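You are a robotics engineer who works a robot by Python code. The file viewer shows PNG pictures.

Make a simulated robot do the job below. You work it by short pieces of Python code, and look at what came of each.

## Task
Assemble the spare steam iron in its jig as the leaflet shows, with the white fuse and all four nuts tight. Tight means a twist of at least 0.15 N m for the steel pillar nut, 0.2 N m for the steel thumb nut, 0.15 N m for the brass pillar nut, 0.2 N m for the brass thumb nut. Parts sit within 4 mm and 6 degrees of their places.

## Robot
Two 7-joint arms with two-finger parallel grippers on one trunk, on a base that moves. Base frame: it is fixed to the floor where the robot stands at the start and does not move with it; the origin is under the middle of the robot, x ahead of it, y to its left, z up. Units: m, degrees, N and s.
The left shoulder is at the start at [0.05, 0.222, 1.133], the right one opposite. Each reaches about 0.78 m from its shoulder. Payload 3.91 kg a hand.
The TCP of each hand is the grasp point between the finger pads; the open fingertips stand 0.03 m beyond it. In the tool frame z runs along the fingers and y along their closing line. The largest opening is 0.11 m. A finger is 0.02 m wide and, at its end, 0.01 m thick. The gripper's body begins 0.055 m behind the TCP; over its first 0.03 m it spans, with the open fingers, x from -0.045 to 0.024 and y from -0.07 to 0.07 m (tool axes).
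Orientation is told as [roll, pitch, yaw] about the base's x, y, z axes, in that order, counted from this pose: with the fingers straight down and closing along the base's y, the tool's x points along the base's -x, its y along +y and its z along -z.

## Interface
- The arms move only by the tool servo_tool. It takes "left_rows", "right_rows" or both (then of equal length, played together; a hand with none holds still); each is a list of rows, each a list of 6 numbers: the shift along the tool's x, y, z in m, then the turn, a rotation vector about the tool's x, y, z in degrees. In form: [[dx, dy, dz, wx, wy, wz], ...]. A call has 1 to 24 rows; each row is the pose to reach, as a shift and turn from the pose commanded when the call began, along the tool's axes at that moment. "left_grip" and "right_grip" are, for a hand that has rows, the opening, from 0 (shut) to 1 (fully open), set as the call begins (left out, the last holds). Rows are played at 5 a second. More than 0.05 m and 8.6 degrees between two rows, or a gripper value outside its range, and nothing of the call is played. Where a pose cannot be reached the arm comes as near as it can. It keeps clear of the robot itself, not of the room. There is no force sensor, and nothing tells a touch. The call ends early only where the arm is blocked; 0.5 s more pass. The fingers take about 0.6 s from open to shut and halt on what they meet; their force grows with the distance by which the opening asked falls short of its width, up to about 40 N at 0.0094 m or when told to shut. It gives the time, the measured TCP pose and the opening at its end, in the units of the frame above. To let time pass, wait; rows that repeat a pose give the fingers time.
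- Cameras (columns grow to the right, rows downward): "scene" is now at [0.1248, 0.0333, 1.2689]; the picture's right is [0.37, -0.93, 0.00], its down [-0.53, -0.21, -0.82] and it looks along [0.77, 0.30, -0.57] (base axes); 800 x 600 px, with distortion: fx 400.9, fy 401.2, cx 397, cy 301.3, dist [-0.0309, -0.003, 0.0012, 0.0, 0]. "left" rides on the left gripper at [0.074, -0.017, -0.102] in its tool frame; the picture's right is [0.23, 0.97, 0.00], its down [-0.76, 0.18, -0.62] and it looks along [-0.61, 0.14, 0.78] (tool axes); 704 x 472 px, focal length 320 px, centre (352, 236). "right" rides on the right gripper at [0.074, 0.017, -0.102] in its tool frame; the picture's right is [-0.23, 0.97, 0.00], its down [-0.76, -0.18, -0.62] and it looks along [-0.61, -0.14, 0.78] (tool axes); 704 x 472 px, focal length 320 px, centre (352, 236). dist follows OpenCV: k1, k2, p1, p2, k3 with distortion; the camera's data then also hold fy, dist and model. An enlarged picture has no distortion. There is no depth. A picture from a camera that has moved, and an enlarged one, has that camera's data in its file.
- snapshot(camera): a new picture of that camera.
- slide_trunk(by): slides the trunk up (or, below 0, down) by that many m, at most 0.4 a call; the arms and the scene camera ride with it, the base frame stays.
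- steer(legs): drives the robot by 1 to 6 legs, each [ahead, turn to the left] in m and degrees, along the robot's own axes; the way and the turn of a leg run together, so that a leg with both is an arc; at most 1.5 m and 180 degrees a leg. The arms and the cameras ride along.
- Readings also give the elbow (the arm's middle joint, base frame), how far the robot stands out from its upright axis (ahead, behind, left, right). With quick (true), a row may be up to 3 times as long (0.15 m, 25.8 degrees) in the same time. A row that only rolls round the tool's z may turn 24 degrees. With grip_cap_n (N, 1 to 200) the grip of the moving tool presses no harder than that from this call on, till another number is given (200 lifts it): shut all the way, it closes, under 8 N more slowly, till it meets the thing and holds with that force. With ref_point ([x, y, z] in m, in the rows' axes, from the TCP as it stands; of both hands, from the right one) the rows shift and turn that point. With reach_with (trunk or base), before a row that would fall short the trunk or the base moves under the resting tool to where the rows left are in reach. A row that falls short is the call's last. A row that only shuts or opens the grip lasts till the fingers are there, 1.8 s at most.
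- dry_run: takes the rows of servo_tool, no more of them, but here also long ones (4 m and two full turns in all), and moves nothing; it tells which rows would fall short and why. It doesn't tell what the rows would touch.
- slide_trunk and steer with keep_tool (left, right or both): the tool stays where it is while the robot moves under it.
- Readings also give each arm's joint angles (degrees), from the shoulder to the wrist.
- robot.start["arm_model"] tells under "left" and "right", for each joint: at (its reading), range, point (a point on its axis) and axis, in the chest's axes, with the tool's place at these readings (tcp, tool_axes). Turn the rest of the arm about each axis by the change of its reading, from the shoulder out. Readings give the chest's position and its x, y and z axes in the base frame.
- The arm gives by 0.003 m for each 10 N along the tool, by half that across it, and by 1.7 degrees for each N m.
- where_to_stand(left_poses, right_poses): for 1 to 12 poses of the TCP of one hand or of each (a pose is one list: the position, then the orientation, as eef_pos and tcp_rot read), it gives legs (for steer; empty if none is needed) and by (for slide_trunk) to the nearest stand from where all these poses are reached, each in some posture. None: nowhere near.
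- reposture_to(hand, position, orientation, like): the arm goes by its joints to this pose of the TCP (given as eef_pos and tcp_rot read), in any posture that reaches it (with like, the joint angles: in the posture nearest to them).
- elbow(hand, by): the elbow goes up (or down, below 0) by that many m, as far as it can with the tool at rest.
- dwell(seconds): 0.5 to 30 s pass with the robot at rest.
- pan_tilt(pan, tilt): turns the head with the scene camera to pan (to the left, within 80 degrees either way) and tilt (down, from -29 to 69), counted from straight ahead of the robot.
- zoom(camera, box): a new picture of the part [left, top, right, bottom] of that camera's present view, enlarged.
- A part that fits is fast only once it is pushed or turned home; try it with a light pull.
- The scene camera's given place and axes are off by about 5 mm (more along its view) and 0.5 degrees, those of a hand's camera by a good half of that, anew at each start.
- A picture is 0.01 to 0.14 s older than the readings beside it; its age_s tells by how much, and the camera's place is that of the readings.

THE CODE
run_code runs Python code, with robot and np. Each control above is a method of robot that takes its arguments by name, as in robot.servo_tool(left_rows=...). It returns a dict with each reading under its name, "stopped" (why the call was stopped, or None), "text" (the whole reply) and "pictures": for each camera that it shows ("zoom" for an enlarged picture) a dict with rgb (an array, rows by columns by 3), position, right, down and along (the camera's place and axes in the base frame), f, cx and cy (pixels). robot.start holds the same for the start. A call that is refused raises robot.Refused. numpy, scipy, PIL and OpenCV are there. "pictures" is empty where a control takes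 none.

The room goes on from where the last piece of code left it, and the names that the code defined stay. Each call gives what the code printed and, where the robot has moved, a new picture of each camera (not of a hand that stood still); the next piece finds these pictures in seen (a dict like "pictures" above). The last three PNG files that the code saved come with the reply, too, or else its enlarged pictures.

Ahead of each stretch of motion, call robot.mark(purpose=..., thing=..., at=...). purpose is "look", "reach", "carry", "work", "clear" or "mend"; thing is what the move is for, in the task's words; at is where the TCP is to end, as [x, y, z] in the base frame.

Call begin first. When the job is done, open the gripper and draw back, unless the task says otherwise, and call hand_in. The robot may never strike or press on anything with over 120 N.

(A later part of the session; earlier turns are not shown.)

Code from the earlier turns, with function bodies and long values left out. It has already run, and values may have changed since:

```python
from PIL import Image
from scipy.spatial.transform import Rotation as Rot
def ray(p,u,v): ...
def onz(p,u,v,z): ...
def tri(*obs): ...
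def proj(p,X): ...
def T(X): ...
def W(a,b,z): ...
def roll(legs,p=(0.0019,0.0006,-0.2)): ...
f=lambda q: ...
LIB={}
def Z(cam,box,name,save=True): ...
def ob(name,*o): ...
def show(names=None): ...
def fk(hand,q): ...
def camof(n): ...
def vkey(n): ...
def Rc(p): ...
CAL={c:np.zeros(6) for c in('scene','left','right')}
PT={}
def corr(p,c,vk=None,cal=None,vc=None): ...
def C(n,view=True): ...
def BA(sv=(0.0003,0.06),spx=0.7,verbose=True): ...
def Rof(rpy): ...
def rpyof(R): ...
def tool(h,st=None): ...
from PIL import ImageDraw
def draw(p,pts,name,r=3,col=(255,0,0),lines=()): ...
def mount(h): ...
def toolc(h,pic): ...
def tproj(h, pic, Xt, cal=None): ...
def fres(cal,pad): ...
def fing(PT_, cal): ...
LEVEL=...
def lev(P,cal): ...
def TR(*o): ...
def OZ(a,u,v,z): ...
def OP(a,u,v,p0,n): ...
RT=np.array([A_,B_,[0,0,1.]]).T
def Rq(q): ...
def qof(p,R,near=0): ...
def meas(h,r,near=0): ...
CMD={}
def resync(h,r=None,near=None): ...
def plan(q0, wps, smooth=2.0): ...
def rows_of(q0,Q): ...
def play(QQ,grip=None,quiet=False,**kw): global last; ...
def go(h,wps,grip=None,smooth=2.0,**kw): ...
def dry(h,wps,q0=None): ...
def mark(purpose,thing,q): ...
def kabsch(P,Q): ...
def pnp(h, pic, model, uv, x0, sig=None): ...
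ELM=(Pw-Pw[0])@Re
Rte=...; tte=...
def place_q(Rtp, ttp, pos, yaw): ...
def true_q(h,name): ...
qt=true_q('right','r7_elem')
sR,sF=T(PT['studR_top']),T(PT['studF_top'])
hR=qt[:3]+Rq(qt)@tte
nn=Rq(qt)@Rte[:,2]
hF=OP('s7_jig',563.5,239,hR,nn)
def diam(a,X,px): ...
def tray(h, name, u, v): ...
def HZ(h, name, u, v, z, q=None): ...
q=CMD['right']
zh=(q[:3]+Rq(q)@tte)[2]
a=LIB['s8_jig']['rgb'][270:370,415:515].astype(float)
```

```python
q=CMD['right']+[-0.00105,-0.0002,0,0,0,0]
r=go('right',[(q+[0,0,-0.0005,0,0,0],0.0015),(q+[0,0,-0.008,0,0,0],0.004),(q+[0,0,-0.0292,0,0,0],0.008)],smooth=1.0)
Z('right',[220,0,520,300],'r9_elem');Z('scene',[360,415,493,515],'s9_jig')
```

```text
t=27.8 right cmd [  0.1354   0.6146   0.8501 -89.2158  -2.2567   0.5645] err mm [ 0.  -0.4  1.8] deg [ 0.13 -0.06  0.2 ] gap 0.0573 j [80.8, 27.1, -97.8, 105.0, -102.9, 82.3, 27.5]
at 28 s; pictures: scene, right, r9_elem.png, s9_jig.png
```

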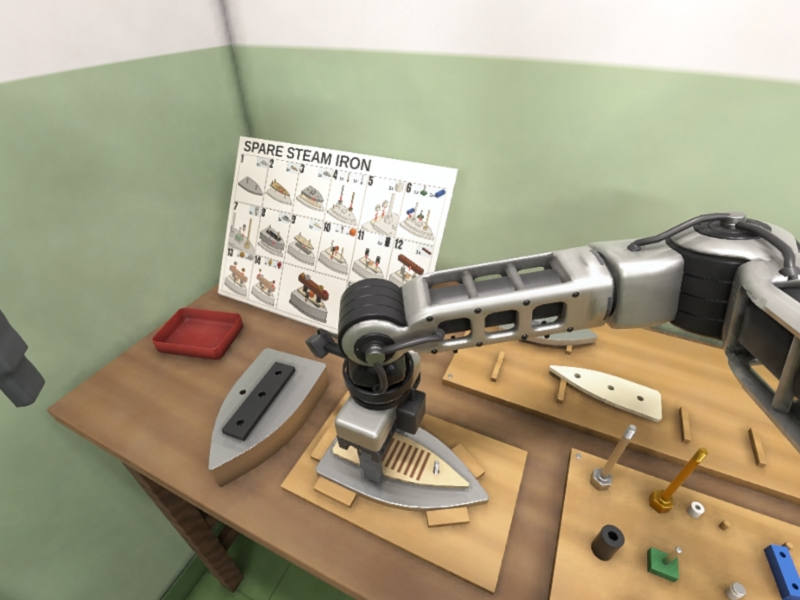

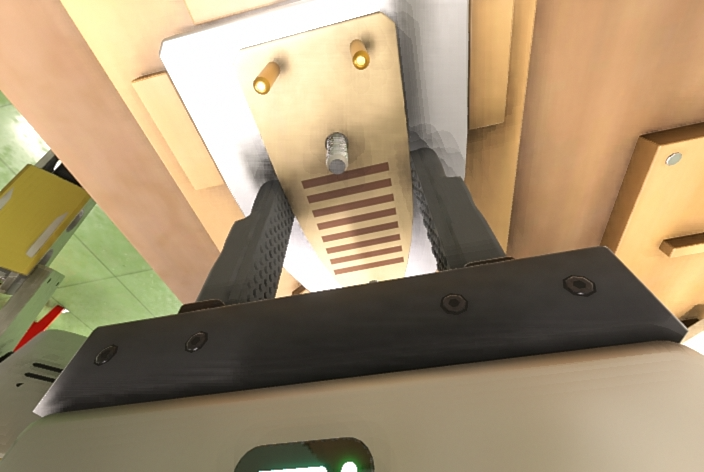

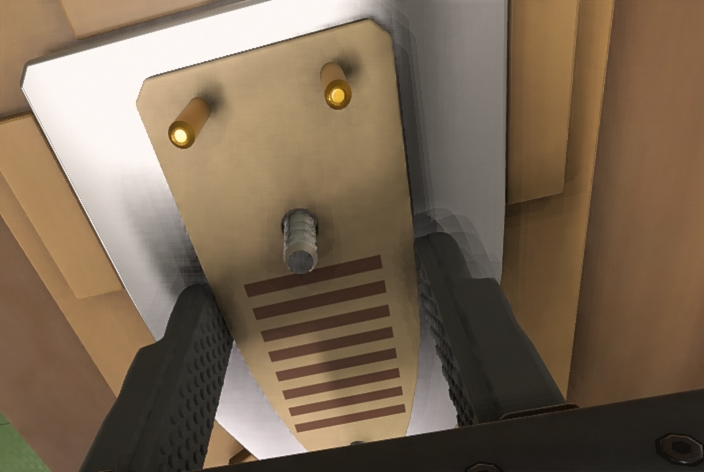

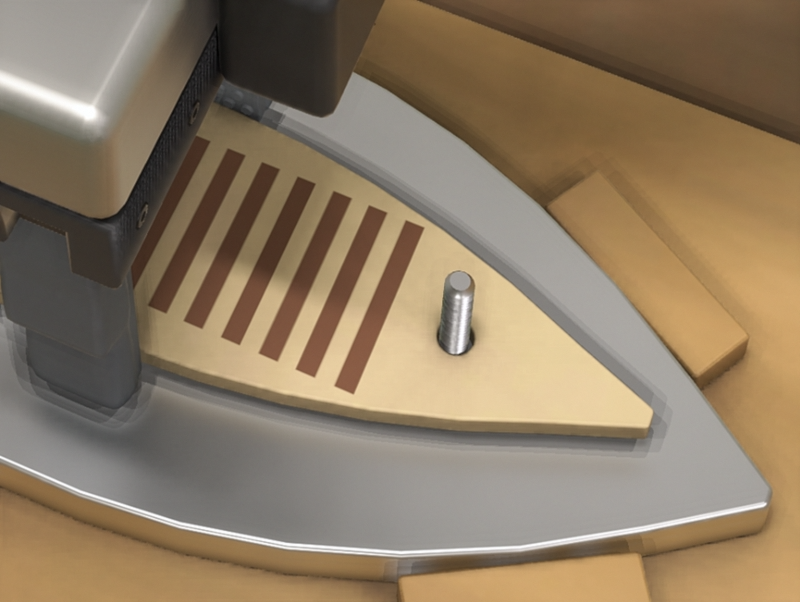

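```python
gR,gF=T(PT['g_hR']),T(PT['g_hF']);print(gR,gF,[T(PT[k]) for k in('g_hNear','g_hFar','g_b1','g_b2')])
gx=(gF-gR)/np.linalg.norm(gF-gR);gy=np.cross([0,0,1],gx)
for u,v in [(49,186),(60,193),(130,212),(200,230),(260,241),(320,246),(380,244),(467,234),(468,228),(400,178),(330,135),(270,112),(200,94),(109,72),(97,75)]:
    p=OZ('s3_plates',u,v,gR[2]);print((u,v),p,round((p-gR)@gx,4),round((p-gR)@gy,4))
p=OZ('s3_plates',60,193,gR[2]);print([ (dz,proj(C('s3_plates'),W(p[0],p[1],p[2]-dz))) for dz in(.008,.010,.012)])
print('table back',OZ('s3_plates',400,118,0.799),OZ('s3_plates',790,217,0.799))
print('hole d',diam('s3_plates',gR,23.5),diam('s3_plates',gF,21),diam('s3_plates',T(PT['g_hNear']),16),diam('s3_plates',T(PT['g_b1']),13))
yg=np.degrees(np.arctan2(gx[1],gx[0]));qg=np.array([*(gR+0.028*gx)[:2],gR[2]+0.03-0.009,yg,0,0]);print(qg)
q=CMD['right']
wp=[(q+[0,0,0.05,0,0,0],0.025),([0.2,0.59,0.93,-90,0,0],0.04),(qg+[-0.03,0.005,0.06,0,0,0],0.048),(qg+[0,0,0.028,0,0,0],0.025),(qg,0.01)]
dry('right',wp)
```

```text
[0.4555 0.5253 0.8346] [0.4554 0.4384 0.8346] [array([0.4224, 0.4853, 0.8346]), array([0.4823, 0.4853, 0.8346]), array([0.456 , 0.4934, 0.8421]), array([0.4559, 0.4774, 0.8421])]
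(49, 186) [0.413  0.5459 0.8346] -0.0206 -0.0425
(60, 193) [0.4106 0.5409 0.8346] -0.0156 -0.0449
(130, 212) [0.4109 0.5133 0.8346] 0.0121 -0.0445
(200, 230) [0.4118 0.4864 0.8346] 0.0389 -0.0436
(260, 241) [0.4151 0.4644 0.8346] 0.061 -0.0403
(320, 246) [0.4219 0.443  0.8346] 0.0823 -0.0335
(380, 244) [0.4327 0.4223 0.8346] 0.1031 -0.0227
(467, 234) [0.4527 0.3922 0.8346] 0.1331 -0.0026
(468, 228) [0.4565 0.3921 0.8346] 0.1332 0.0012
(400, 178) [0.4769 0.4187 0.8346] 0.1066 0.0216
(330, 135) [0.4937 0.4476 0.8346] 0.0777 0.0383
(270, 112) [0.4991 0.4725 0.8346] 0.0528 0.0437
(200, 94) [0.4994 0.5015 0.8346] 0.0237 0.044
(109, 72) [0.4987 0.5404 0.8346] -0.0151 0.0432
(97, 75) [0.4944 0.5447 0.8346] -0.0194 0.0389
[(0.008, array([ 56.8958, 207.9591])), (0.01, array([ 56.1269, 211.6641])), (0.012, array([ 55.3609, 215.3554]))]
table back [0.569  0.4169 0.799 ] [0.567  0.2611 0.799 ]
hole d 0.00975803270190082 0.008349842248588946 0.006283824956675281 0.005280813403858195
[  0.4554   0.4973   0.8556 -90.0714   0.       0.    ]
16 rows; every row is in reach
at 28 s; pictures: scene
```

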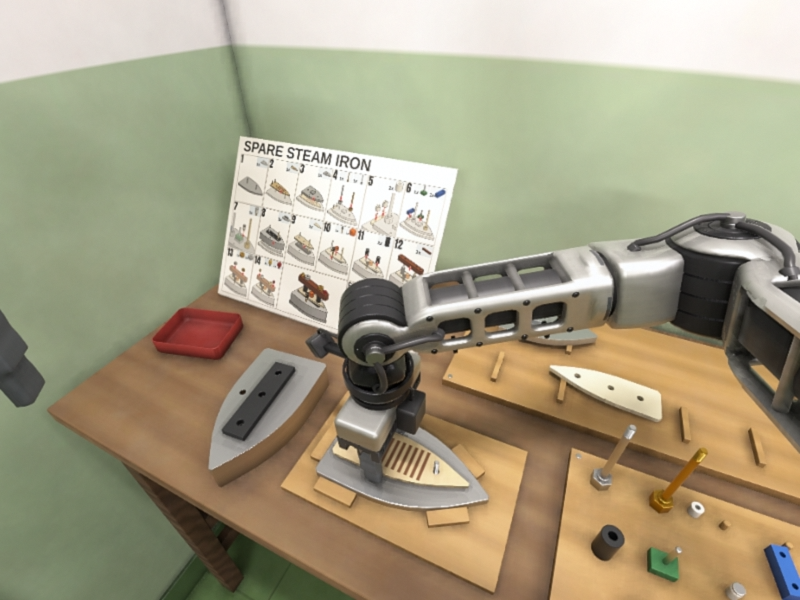

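```python
qg=np.array([*(gR+0.036*gx)[:2],gR[2]+0.03-0.010,yg,0,0])+[0.0005,0.0005,0,0,0,0]
q=CMD['right']
mark('clear','heating element',q+[0,0,0.05,0,0,0])
r=play({'right':np.array([q+[0,0,0.0003,0,0,0]])},grip={'right':0.11},quiet=True)
mark('reach','pressure plate',qg)
wp=[(q+[0,0,0.05,0,0,0],0.025),([0.2,0.59,0.93,-90,0,0],0.04),(qg+[-0.03,0.005,0.06,0,0,0],0.048),(qg+[0,0,0.035,0,0,0],0.025),(qg+[0,0,0.016,0,0,0],0.015)]
r=go('right',wp)
Z('right',[200,30,530,300],'r10_pl');Z('scene',[480,270,613,370],'s10_pl');Z('scene',[330,405,490,525],'s10_jig')
```

```text
t=32.0 right cmd [  0.4559   0.4898   0.8706 -90.0714   0.       0.    ] err mm [0.1 0.6 0.8] deg [ 0.27 -0.2   0.1 ] gap 0.1101 j [81.2, 40.8, -89.5, 51.6, -92.2, 81.7, -40.7]
at 32 s; pictures: scene, right, r10_pl.png, s10_pl.png, s10_jig.png
```

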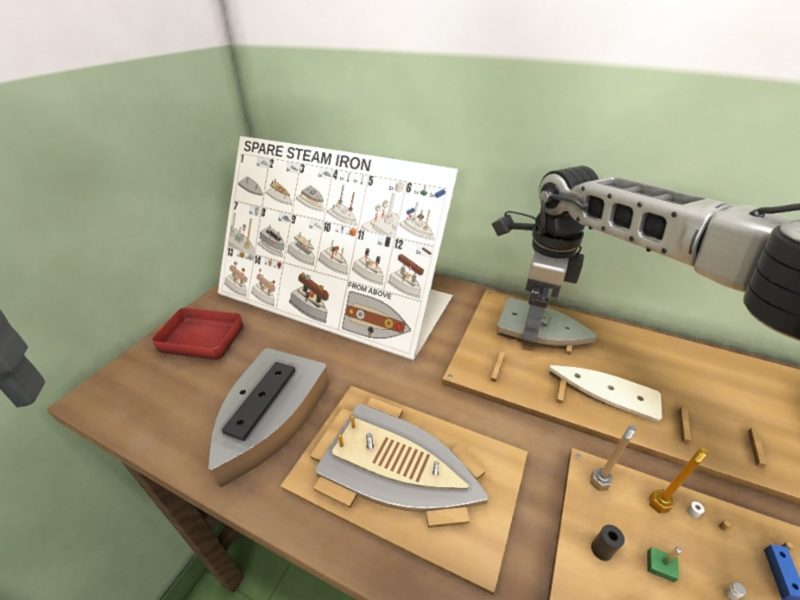

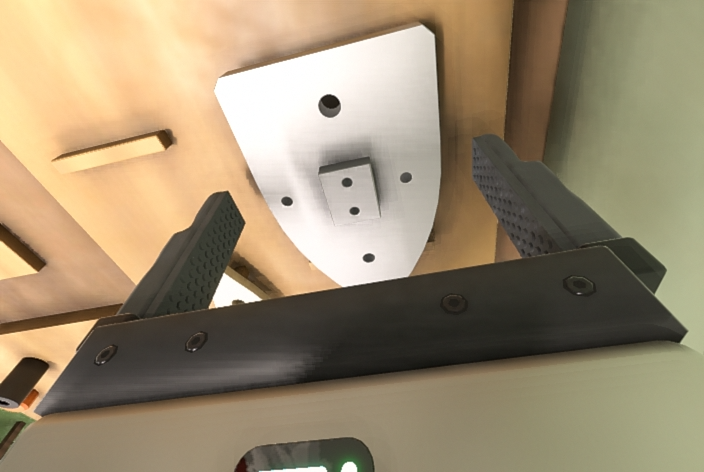

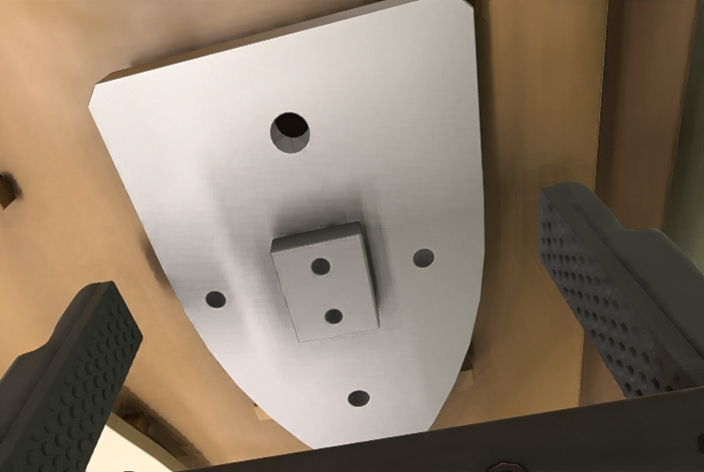

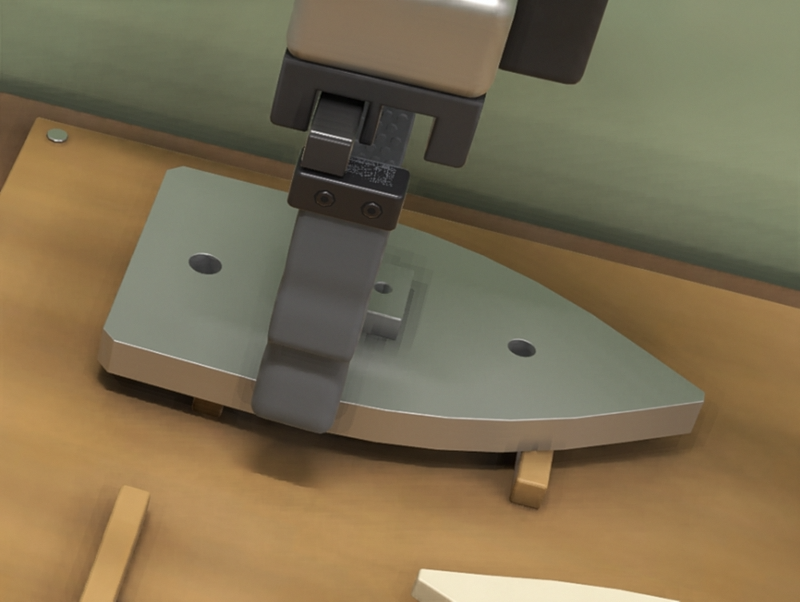

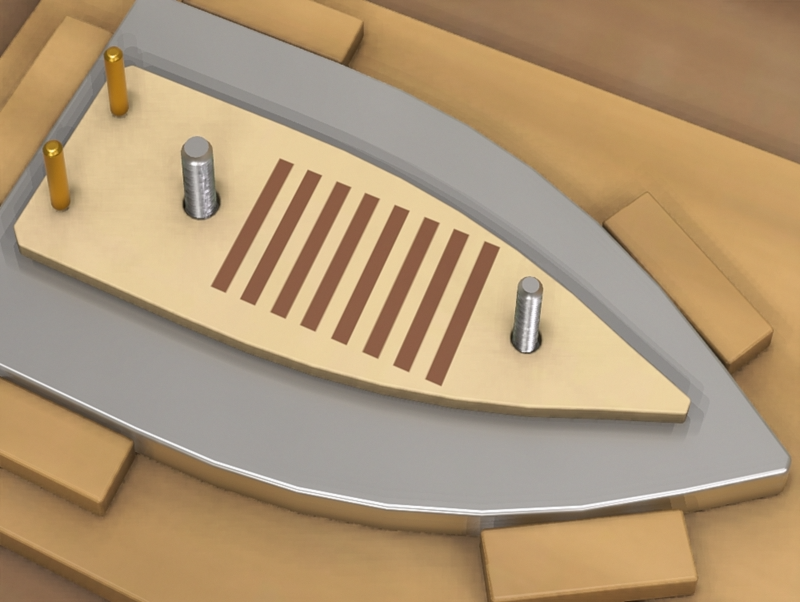

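```python
GU=dict(g_hR=(290,132.5),g_hF=(358.5,398.5),g_hNear=(215.5,299.5),g_hFar=(423.5,257.5),g_b1=(320.5,266.5),g_b2=(334,316.5))
for k,uv in GU.items(): ob(k,('r10_pl',*uv))
ob('g_hR',('s10_pl',205,263.5));ob('g_hF',('s10_pl',521.5,348));ob('g_b2',('s10_pl',383,288))
ob('studR_top',('s10_jig',197.5,146.5));ob('studF_top',('s10_jig',530.5,285))
vks=BA(sv=(0.0007,0.06))
qt=true_q('right','r10_pl');off=CMD['right']-qt;print('cmd-true',off)
gR,gF=T(PT['g_hR']),T(PT['g_hF']);gx=(gF-gR)/np.linalg.norm(gF-gR);gx[2]=0;gy=np.cross([0,0,1],gx);yg=np.degrees(np.arctan2(gx[1],gx[0]))
Rg=np.array([gx,gy,[0,0,1]]).T;GM={k:(T(PT[k])-gR)@Rg for k in GU};print(gR,yg,GM)
qg=np.array([*(gR+0.036*gx)[:2],gR[2]+0.03-0.010,yg,0,0])+off*[1,1,1,1,0,0];print(qg)
assert np.linalg.norm((qg-CMD['right'])[:2])<0.003
r=go('right',[(qg,0.008)],smooth=1.0,grip=0.1)
r=play({'right':np.array([qg])},grip={'right':0.0},grip_cap_n=38)
Z('right',[200,30,530,300],'r11_pl')
```

```text
rms px 0.3017381448524974 cost 112.01880207894105 dof 263
scene [-1.1932 -3.5706 -2.4238] [ 0.1093 -0.2306 -0.0349] sd [0.7    0.864  0.8994] [0.0823 0.0678 0.0553]
left [-1.3563  1.209  -4.0027] [-0.1046  0.1048  0.4354] sd [0.3257 0.4312 0.9169] [0.1278 0.0952 0.0685]
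right [1.2389 1.5589 2.4797] [ 0.1923  0.1798 -0.0672] sd [0.2322 0.3599 0.8479] [0.0863 0.0695 0.0606]
big g_b2 r2_plates [-2.0694  0.7034]
cmd-true [ 0.0012 -0.001   0.0003 -0.1501  0.1871 -0.1425]
[0.4549 0.5253 0.8351] -90.17552475399552 {'g_hR': array([0., 0., 0.]), 'g_hF': array([ 0.0868, -0.    ,  0.0001]), 'g_hNear': array([ 0.04  , -0.0329, -0.0001]), 'g_hFar': array([ 0.0398,  0.0269, -0.    ]), 'g_b1': array([ 0.0319, -0.    ,  0.008 ]), 'g_b2': array([0.0479, 0.    , 0.0079])}
[  0.456    0.4883   0.8553 -90.3256   0.       0.    ]
t=32.8 right cmd [  0.456    0.4883   0.8553 -90.3256   0.       0.    ] err mm [ 0.  -1.4  0.9] deg [ 0.13 -0.2   0.  ] gap 0.0999 j [79.7, 40.7, -89.6, 50.9, -92.3, 80.1, -40.8]
t=33.8 right cmd [  0.456    0.4883   0.8553 -90.3256   0.       0.    ] err mm [ 1.1 -0.4  0.7] deg [ 0.13 -0.2   0.  ] gap 0.087 j [79.7, 40.7, -89.6, 50.9, -92.3, 80.1, -40.8]
at 34 s; pictures: scene, right, r11_pl.png
```

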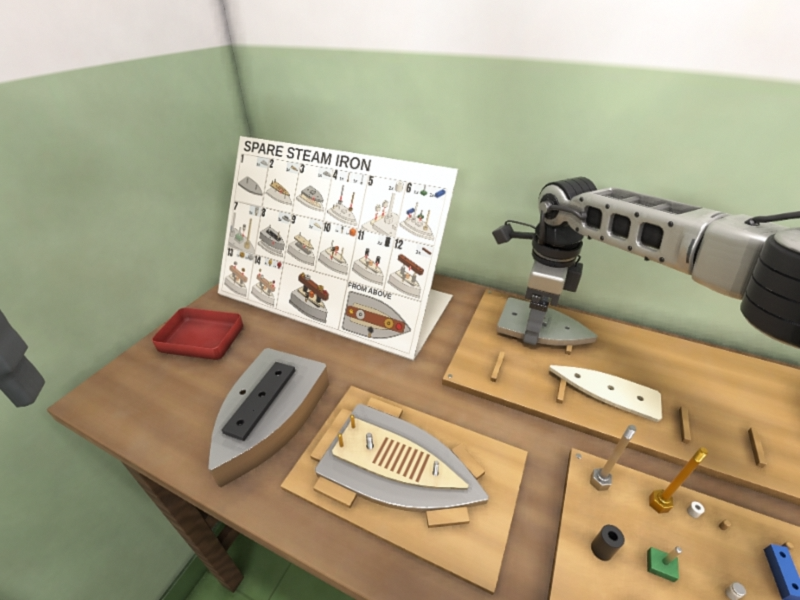

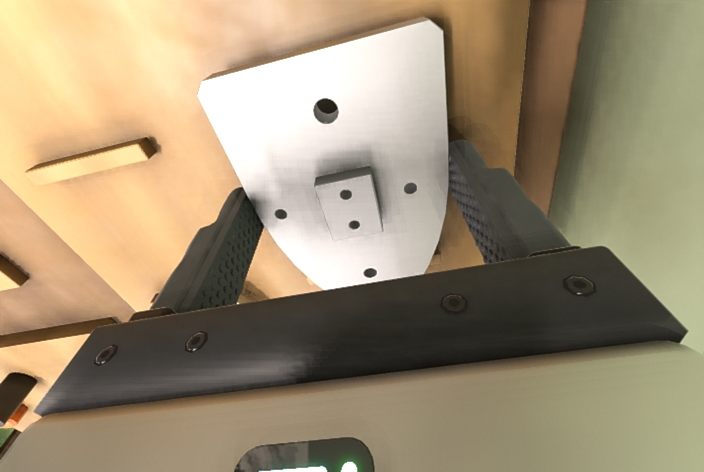

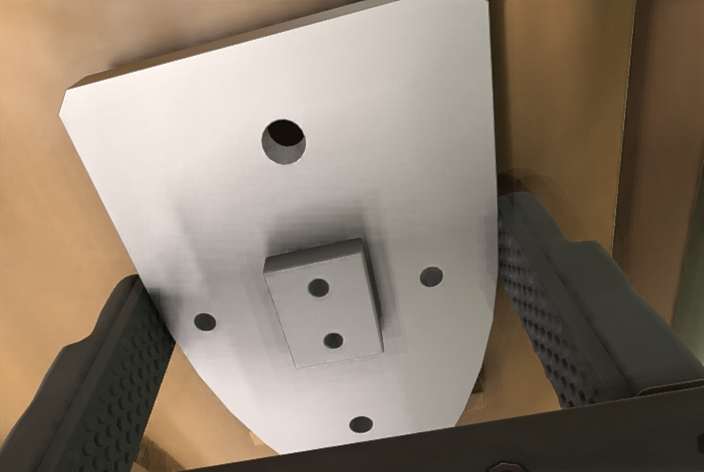

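```python
q=CMD['right'];x0=(Rq(q).T@Rg,Rq(q).T@(gR-q[:3]))
uv=dict(g_hR=(283.5,142),g_hF=(361,424.5),g_hNear=(205,322),g_hFar=(431.5,276.5),g_b1=(318.5,287.5),g_b2=(333.5,341))
Rtg,ttg,e=pnp('right',LIB['r11_pl'],np.array([GM[k] for k in uv]),np.array(list(uv.values())),x0);print(Rtg,ttg,e)
SR=np.array([0.1363,0.6364,0.8485]);yawJ=-90.1
qp=place_q(Rtg,ttg,SR+[0,0,0.012+0.003],yawJ);print(qp)
wp=[(q+[0,0,0.025,0,0,0],0.015),([0.40,0.505,0.915,-90,0,0],0.035),(qp+[0.04,-0.01,0.03,0,0,0],0.045),(qp+[0,0,0.015,0,0,0],0.025),(qp,0.008)]
mark('carry','pressure plate',qp-[0,0,0.029,0,0,0])
r=go('right',wp)
Z('right',[200,30,530,300],'r12_pl');Z('right',[250,0,430,140],'r12_h');Z('scene',[355,400,488,500],'s12_jig')
```

```text
[[-1.      0.0012 -0.0049]
 [ 0.0012  1.      0.0022]
 [ 0.0049  0.0022 -1.    ]] [0.0369 0.0001 0.0206] 0.37861805406424764
[  0.136    0.5996   0.8843 -90.167   -0.1235   0.2811]
t=37.1 right cmd [  0.136    0.5996   0.8843 -90.167   -0.1235   0.2811] err mm [ 1.3 -1.6 -0.7] deg [-0.03 -0.08 -0.28] gap 0.087 j [84.1, 31.6, -94.8, 109.9, -97.6, 84.5, 27.6]
at 37 s; pictures: scene, right, r12_pl.png, r12_h.png, s12_jig.png
```

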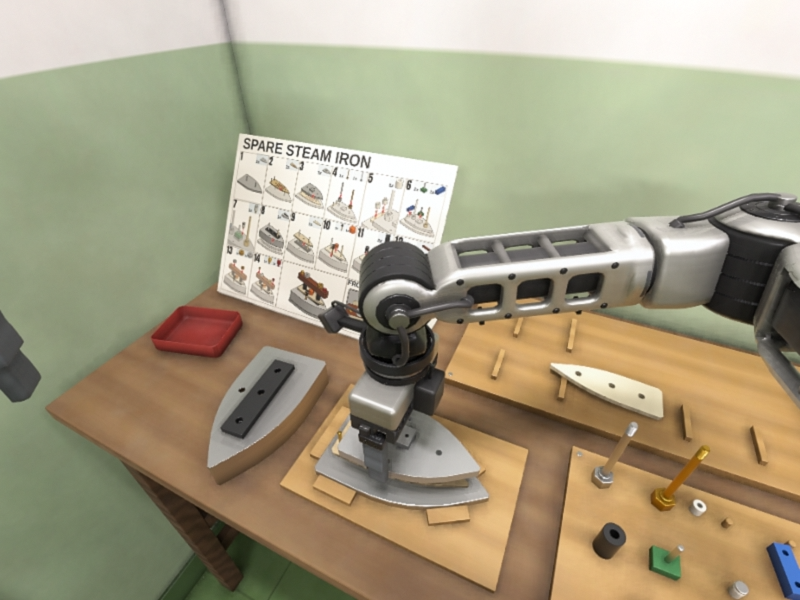

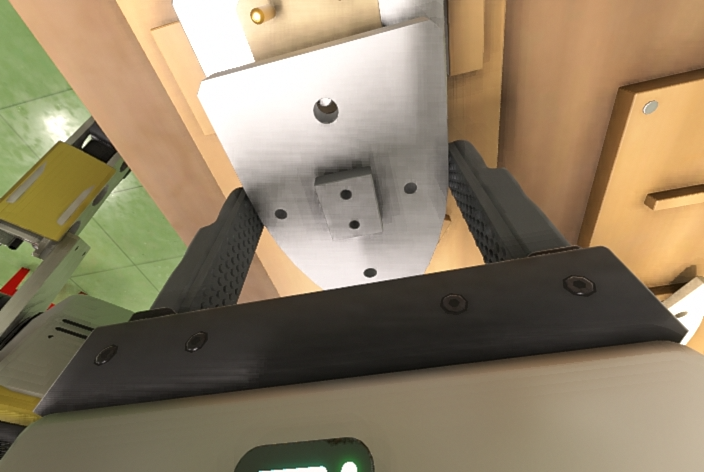

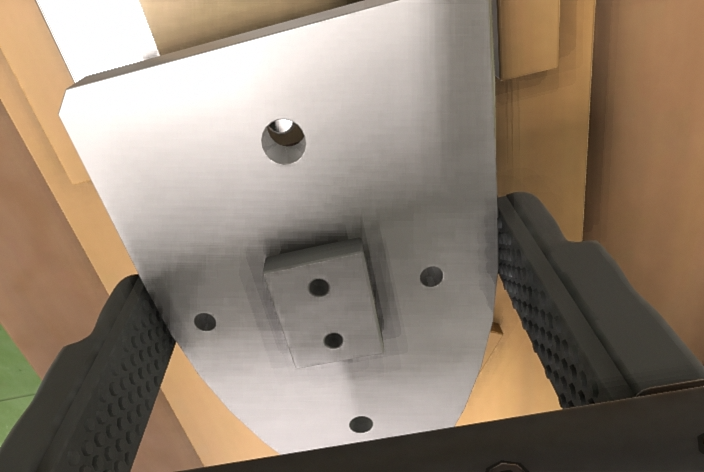

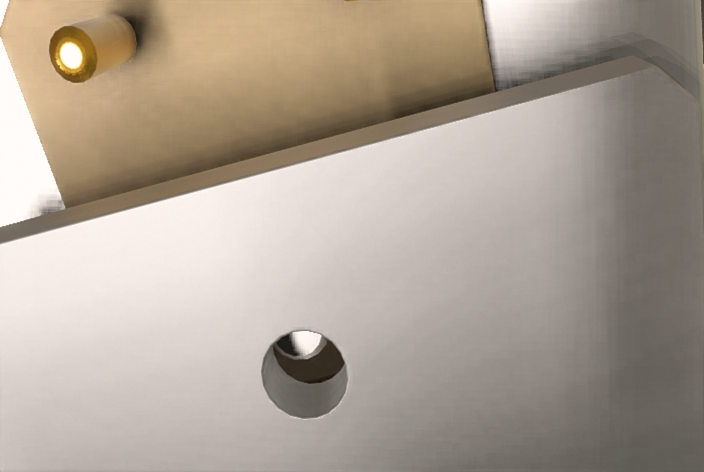

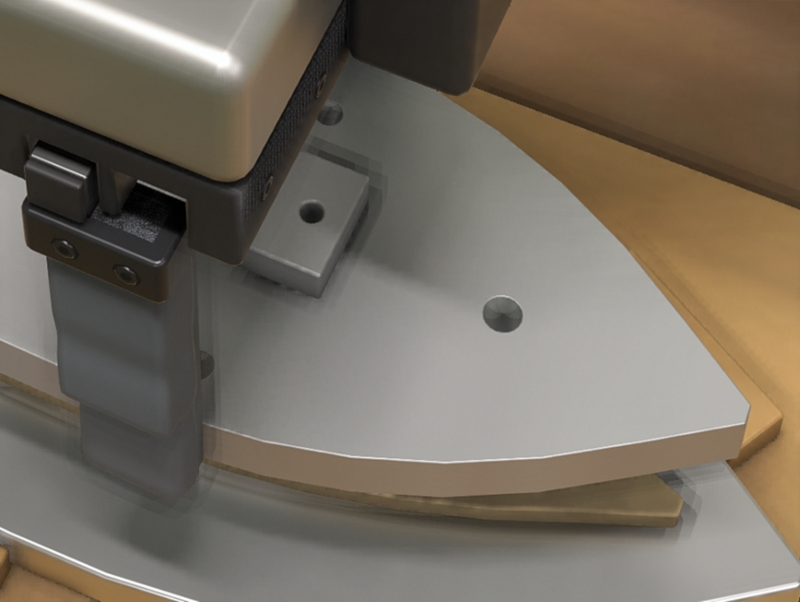

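```python
def circ(c,r,n=40): t=np.linspace(0,2*np.pi,n);return np.array(c)+r*np.c_[np.cos(t),np.sin(t),0*t]
def hproj(h,name,X,q=None):
    q=CMD[h] if q is None else q;return tproj(h,LIB[name],Rq(q).T@(np.array(X)-q[:3]))
def overlay(name,curves,box=None,k=1,out='a',gain=1.0,h=None,q=None):
    p=LIB[name];rgb=np.clip(p['rgb']*float(gain),0,255).astype('uint8');box=box or [0,0,rgb.shape[1],rgb.shape[0]]
    im=Image.fromarray(rgb[box[1]:box[3],box[0]:box[2]]).resize((int((box[2]-box[0])*k),int((box[3]-box[1])*k)),Image.BICUBIC);d=ImageDraw.Draw(im);c=camof(name)
    for i,cv in enumerate(curves):
        uv=np.array([hproj(c,name,X,q) if c!='scene' else proj(C(name),W(*X)) for X in cv]);uv=(uv+0.5-box[:2])*k-0.5
        for u,v in uv: d.ellipse([u-1,v-1,u+1,v+1],fill=[(255,0,0),(0,255,0),(0,120,255),(255,0,255)][i%4])
    im.save(out+'.png')
q=CMD['right'];hR=q[:3]+Rq(q)@ttg
overlay('r12_h',[circ(hR,.0049),circ(hR-[0,0,.012],.0049),circ(SR,.0029)],[240,300,370,430],5)
print(hR,HZ('right','r12_h',305,374,hR[2]),'pin',HZ('right','r12_h',70.5,56,0.8225+0.0241),'scr5',HZ('right','r12_h',70.5,56,0.8225+0.0241))
print('front hole',OZ('s12_jig',503,313.5,hR[2]-0.0004),T(PT['studF_top']))
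print('soleplate tip check',OZ('s12_jig',682,511,0.822),OZ('s10_jig',689,405,0.822))
```

```text
[0.1363 0.6364 0.8635] [0.1364 0.6365 0.8635] pin [0.1188 0.6689 0.8466] scr5 [0.1188 0.6689 0.8466]
front hole [0.1364 0.5479 0.8631] [0.1357 0.5489 0.8481]
soleplate tip check [0.1363 0.5087 0.822 ] [0.1378 0.509  0.822 ]
at 37 s; pictures: a.png
```

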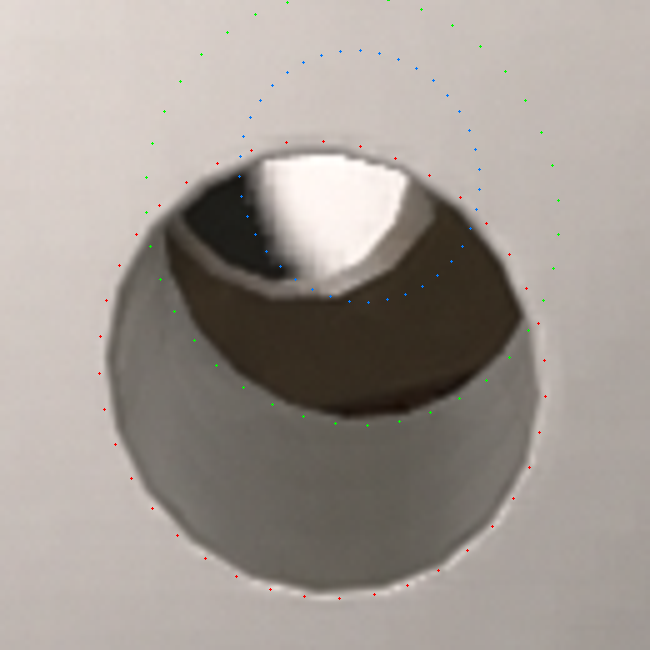

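```python
q=CMD['right']+[-0.0020,0.0008,-0.0018,0.1,0,0]
r=go('right',[(q,0.003)],smooth=1.0)
Z('right',[250,0,430,140],'r13_h',save=False);Z('scene',[355,400,488,500],'s13_jig',save=False)
hR=q[:3]+Rq(q)@ttg
overlay('r13_h',[circ(hR,.0049),circ(hR-[0,0,.012],.0049),circ(hR-[0,0,.0132],.0029)],[240,300,370,430],5)
print('front hole',OZ('s13_jig',*proj(C('s13_jig'),W(*hR)),0.8))
Image.fromarray(LIB['s13_jig']['rgb']).save('b.png')
```

```text
t=37.8 right cmd [  0.134    0.6004   0.8825 -90.067   -0.1235   0.2811] err mm [ 1.6 -0.7  0.4] deg [-0.13 -0.08 -0.28] gap 0.087 j [83.9, 31.3, -94.9, 109.8, -97.8, 84.4, 27.8]
front hole [0.1707 0.6602 0.8   ]
at 38 s; pictures: scene, a.png, b.png
```

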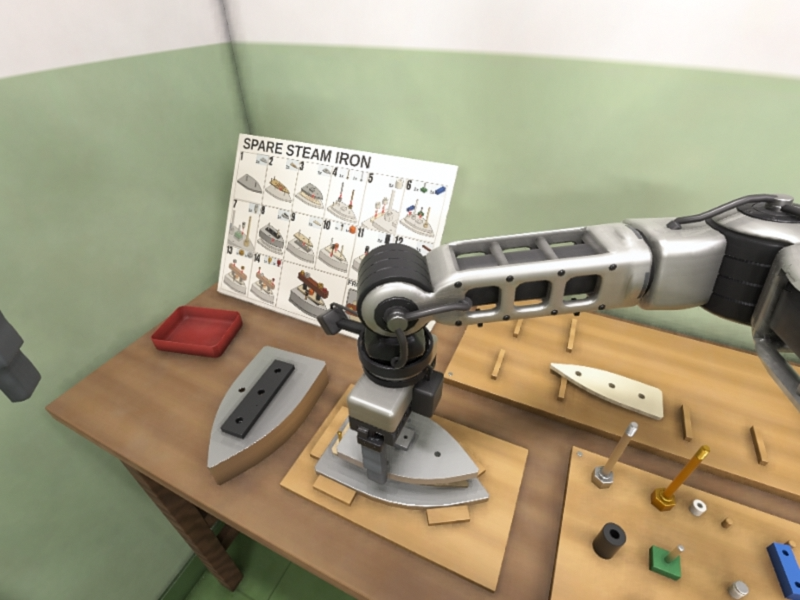

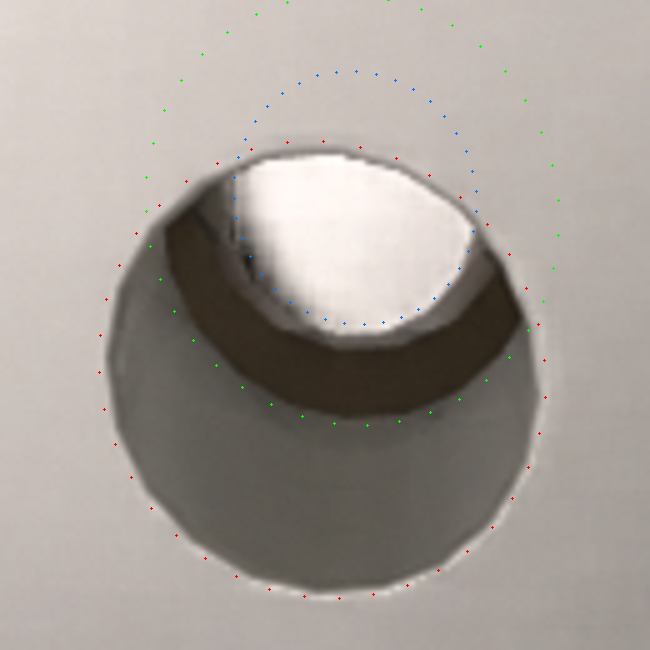

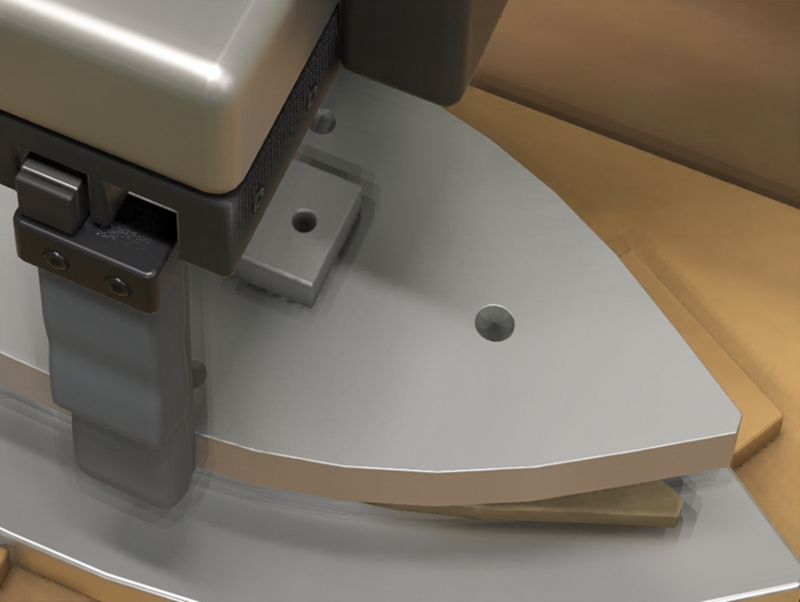

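```python
q=CMD['right']
r=go('right',[(q+[0,0,-0.006,0,0,0],0.004),(q+[0,0,-0.0272,0,0,0],0.008)],smooth=1.0)
Z('right',[200,0,530,300],'r14_pl');Z('scene',[355,415,488,515],'s14_jig')
```

```text
t=39.3 right cmd [  0.134    0.6004   0.8553 -90.067   -0.1235   0.2811] err mm [ 0.4 -0.8  3.3] deg [-0.03 -0.08 -0.28] gap 0.087 j [81.3, 30.7, -96.6, 108.4, -100.8, 82.2, 27.6]
at 39 s; pictures: scene, right, r14_pl.png, s14_jig.png
```

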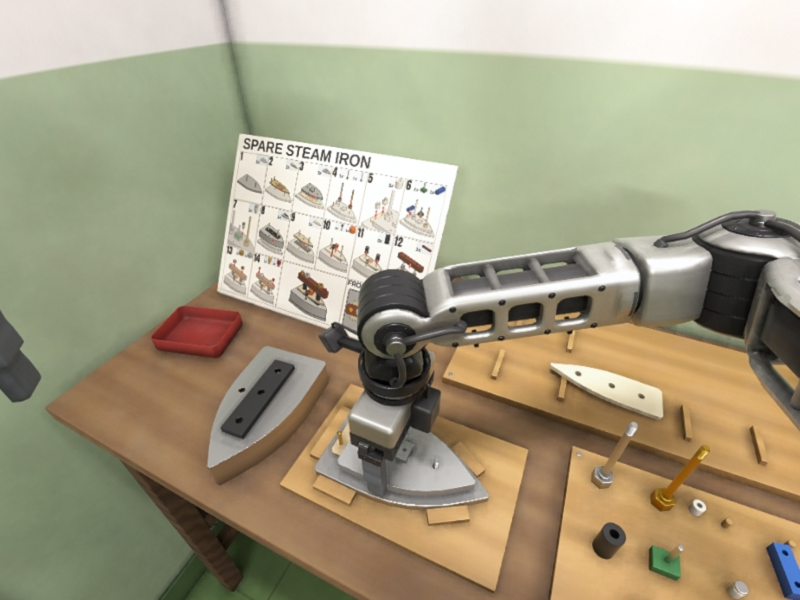

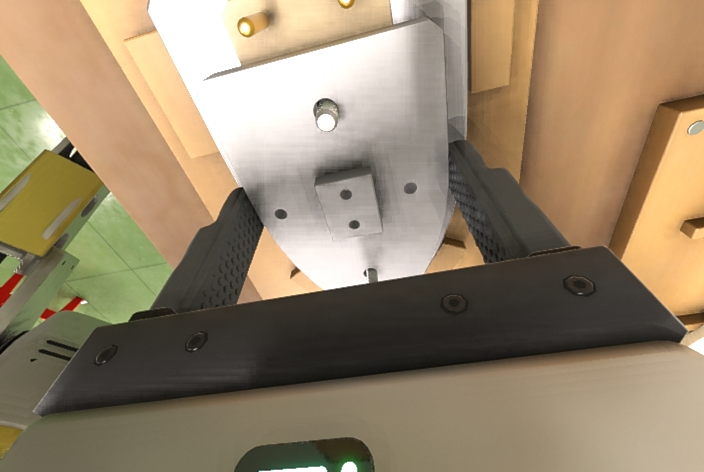

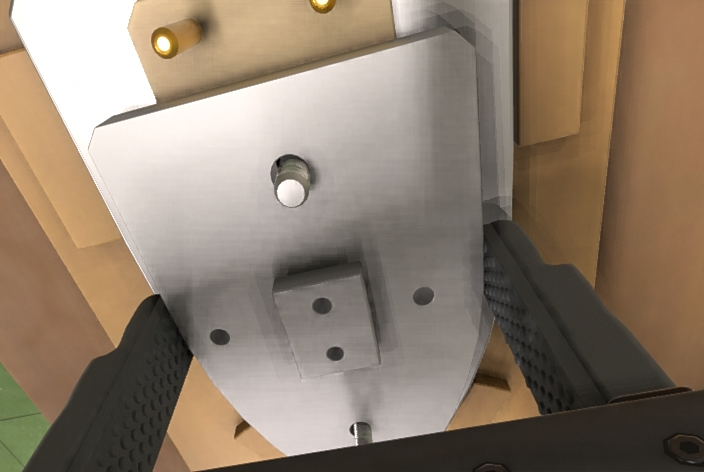

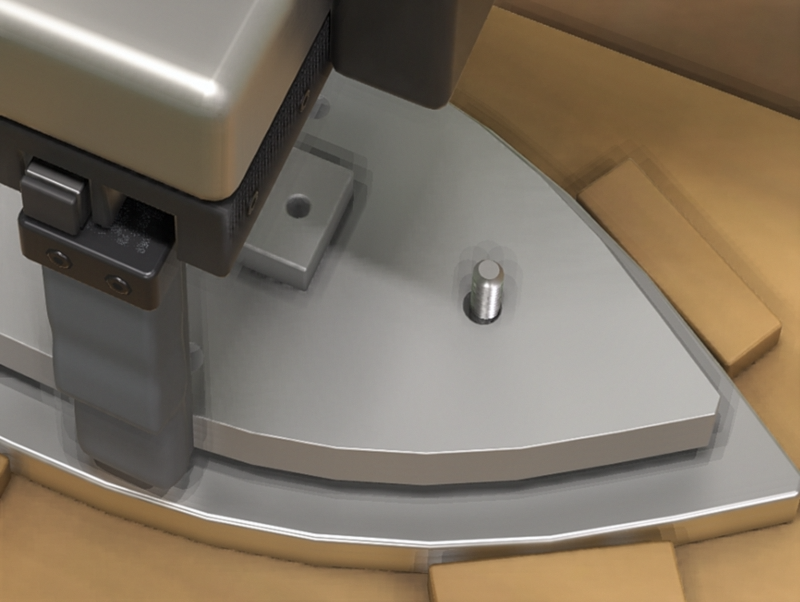

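```python
q=CMD['right'];hR=q[:3]+Rq(q)@ttg
print('hole',HZ('right','r14_pl',290,173,hR[2]))
for dz in(.011,.012,.013,.014): print(dz,HZ('right','r14_pl',291,192.5,hR[2]+dz))
st=T(PT['studF_top']);print(st,OZ('s14_jig',488.5,269.5,st[2]))
for dz in(.011,.012,.013,.014): print(dz,OZ('s14_jig',482.5,307.5,st[2]-dz))
```

```text
hole [0.1343 0.6376 0.8345]
0.011 [0.1349 0.6367 0.8455]
0.012 [0.1351 0.637  0.8465]
0.013 [0.1352 0.6373 0.8475]
0.014 [0.1354 0.6376 0.8485]
[0.1357 0.5489 0.8481] [0.1352 0.549  0.8481]
0.011 [0.1336 0.549  0.8371]
0.012 [0.1341 0.5491 0.8361]
0.013 [0.1347 0.5492 0.8351]
0.014 [0.1353 0.5494 0.8341]
at 39 s; pictures: none, as the robot has not moved
```

```python
q=CMD['right']+[0.0009,-0.0002,0.0008,0,0,0]
r=play({'right':np.array([q])},quiet=True)
mark('clear','pressure plate',q+[0,0,0.06,0,0,0])
r=play({'right':np.array([q])},grip={'right':0.102})
Z('right',[200,0,530,300],'r15_pl');Z('scene',[355,415,488,515],'s15_jig');Z('scene',[580,415,730,527],'s15_pil')
```

```text
t=40.2 right cmd [  0.1349   0.6002   0.8561 -90.067   -0.1235   0.2811] err mm [ 1.8 -1.1 -1.5] deg [-0.03 -0.08 -0.28] gap 0.1023 j [81.1, 30.8, -96.7, 108.3, -101.1, 82.0, 27.5]
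at 40 s; pictures: scene, right, r15_pl.png, s15_jig.png, s15_pil.png
```

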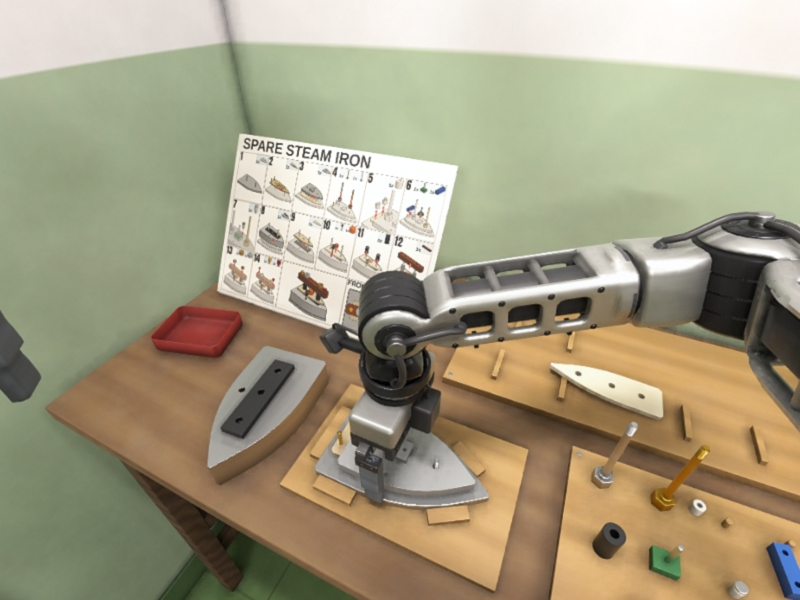

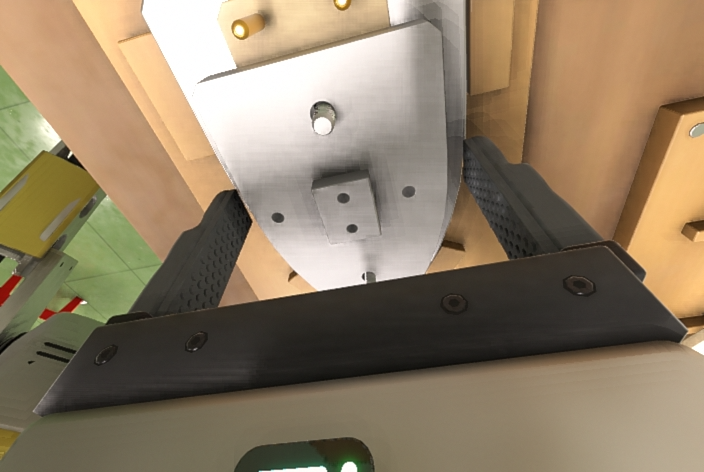

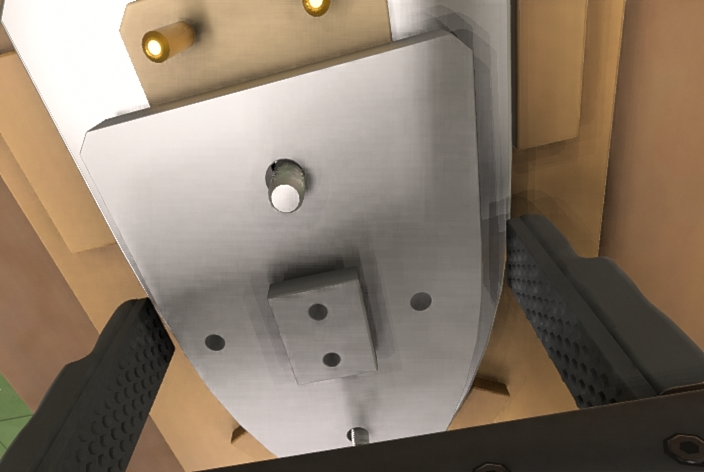

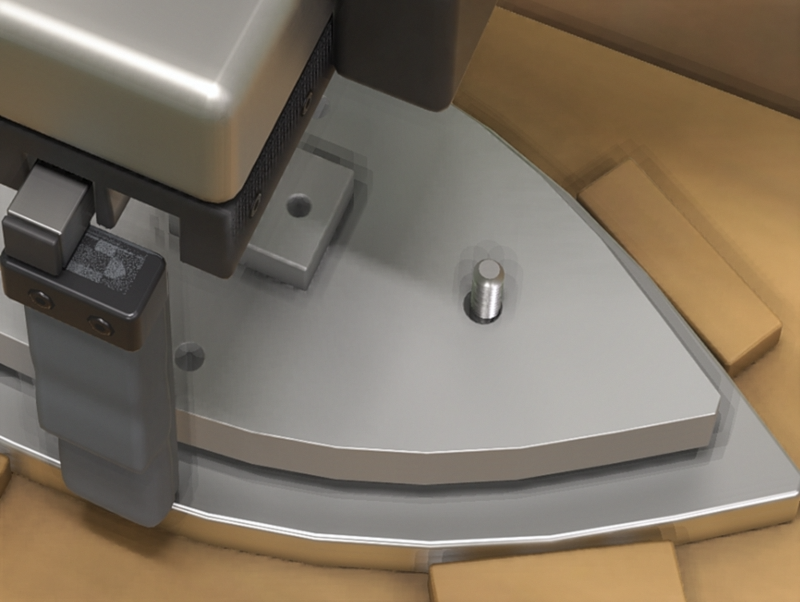

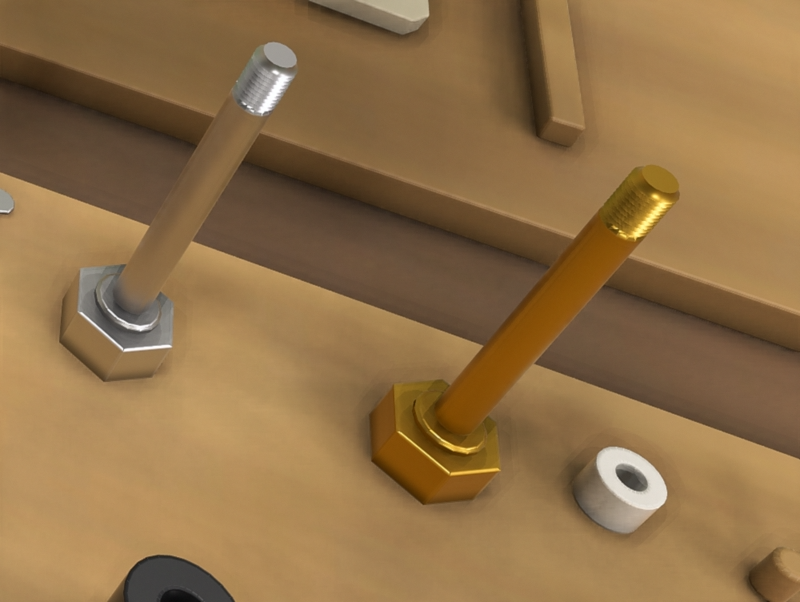

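```python
for k,uv in dict(g_hR=(285,178.5),g_hNear=(215,342.5),g_hFar=(421,301.5),g_b1=(317.5,312),g_b2=(331.5,359.5)).items(): ob('j'+k,('r15_pl',*uv))
ob('jg_hNear',('s15_jig',189.5,355.5));ob('jg_b2',('s15_jig',298.5,205));ob('studR_top',('r15_pl',286,198));ob('studF_top',('s15_jig',489,269.5))
ob('pinN',('r15_pl',153.5,47.5),('s10_jig',53.5,146.5));ob('pinF',('s10_jig',113,53))
ob('pilS_top',('s15_pil',279,55));ob('pilB_top',('s15_pil',661,179.5));ob('beadA',('s15_pil',631,477.5))
vks=BA(sv=(0.0007,0.06))
for k in('studR_top','studF_top','jg_hNear','jg_b2','pinN','pilS_top','pilB_top','beadA','scr1'): print(k,T(PT[k]))
pS=T(PT['pilS_top']);zb=T(PT['scr1'])[2]-0.0012
b1=OZ('s15_pil',105,380,zb);b2=OZ('s15_pil',153,376,zb);b0=OZ('s15_pil',60,342,zb);print(b0,b1,b2,[np.linalg.norm((b-pS)[:2]) for b in(b0,b1,b2)])
for dz in(.014,.016,.018): print(dz,proj(C('s15_pil'),W(b1[0],b1[1],zb+dz)))
print('rod d',diam('s15_pil',pS-[0,0,.008],43))
q=CMD['right']
qh=np.array([pS[0],pS[1],pS[2]+0.03+0.008,50,0,0])
wp=[(q+[0,0,0.05,0,0,0],0.025),([0.17,0.5,0.985,-30,0,0],0.045),(qh+[0,0,0.02,-5,0,0],0.04),(qh,0.02)]
dry('right',wp+[(qh-[0,0,0.068,0,0,0],0.02),(qh+[0,0,0,10,0,0],0.02),([0.136,0.636,0.94,98,0,0],0.04)])
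```

```text
rms px 0.3091356769484817 cost 123.66998231491873 dof 276
scene [-1.2246 -3.7802 -2.3455] [ 0.0873 -0.2318 -0.0241] sd [0.6773 0.8257 0.8441] [0.0801 0.0665 0.0533]
left [-1.3585  1.2299 -3.911 ] [-0.0925  0.1081  0.4317] sd [0.3221 0.4264 0.8702] [0.1273 0.0939 0.0681]
right [1.2695 1.5889 2.6375] [ 0.2143  0.1746 -0.0665] sd [0.2297 0.3559 0.7944] [0.0855 0.0689 0.0595]
big g_b2 r2_plates [-2.0797  0.7205]
studR_top [0.1357 0.6359 0.8483]
studF_top [0.1356 0.549  0.8482]
jg_hNear [0.1018 0.5963 0.8366]
jg_b2 [0.1347 0.5883 0.8446]
pinN [0.1202 0.6677 0.8491]
pilS_top [0.2102 0.3691 0.9245]
pilB_top [0.21   0.3042 0.9249]
beadA [0.2157 0.2678 0.8263]
scr1 [0.236  0.3949 0.815 ]
[0.2048 0.3786 0.8138] [0.1995 0.3685 0.8138] [0.2052 0.3586 0.8138] [np.float64(0.010863127616521102), np.float64(0.010637881471869707), np.float64(0.011663736062228158)]
0.014 [124.4723 349.1999]
0.016 [127.3151 344.7034]
0.018 [130.1734 340.1823]
rod d 0.008696724378196633
36 rows; right hand would fall short: row 23 (row 23: joint 3, 7 at its end (1 is at the shoulder); short by 0.001 m and 9.0 degrees; another posture of the arm reaches the last pose; with reach_with the robot looks for a place from which the rows are in reach)
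at 40 s; pictures: scene
```

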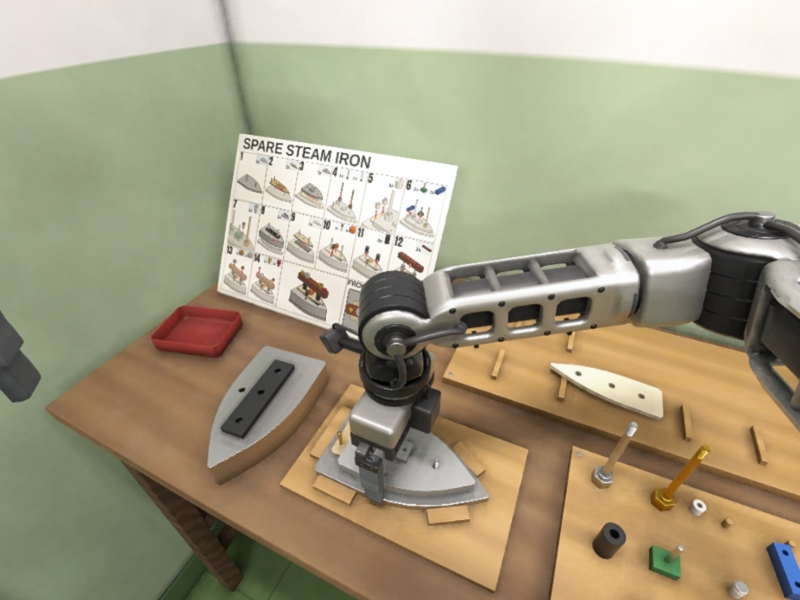

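```python
qh=np.array([pS[0]+0.0005,pS[1]+0.0005,pS[2]+0.03+0.008,35,0,0])
wp=[(q+[0,0,0.045,0,0,0],0.025),([0.17,0.5,0.985,-35,0,0],0.045),(qh+[0,0,0.02,-5,0,0],0.04),(qh,0.02)]
Q=plan(q,wp);print(len(Q))
mark('clear','pressure plate',q+[0,0,0.045,0,0,0])
play({'right':Q[:3]},quiet=True)
mark('reach','steel pillar nut',qh-[0,0,0.066,0,0,0])
r=play({'right':Q[3:]},grip={'right':0.034})
print(r['right_elbow'])
Z('right',[250,60,470,290],'r16_p')
```

```text
20
t=45.0 right cmd [ 0.2107  0.3696  0.9625 35.      0.      0.    ] err mm [-1.5 -2.3 -0. ] deg [-0.1  -0.16 -0.11] gap 0.0342 j [86.9, 84.3, -83.3, 134.0, -87.8, 92.7, -126.5]
[0.7068, 0.0309, 1.1387]
at 45 s; pictures: scene, right, r16_p.png
```

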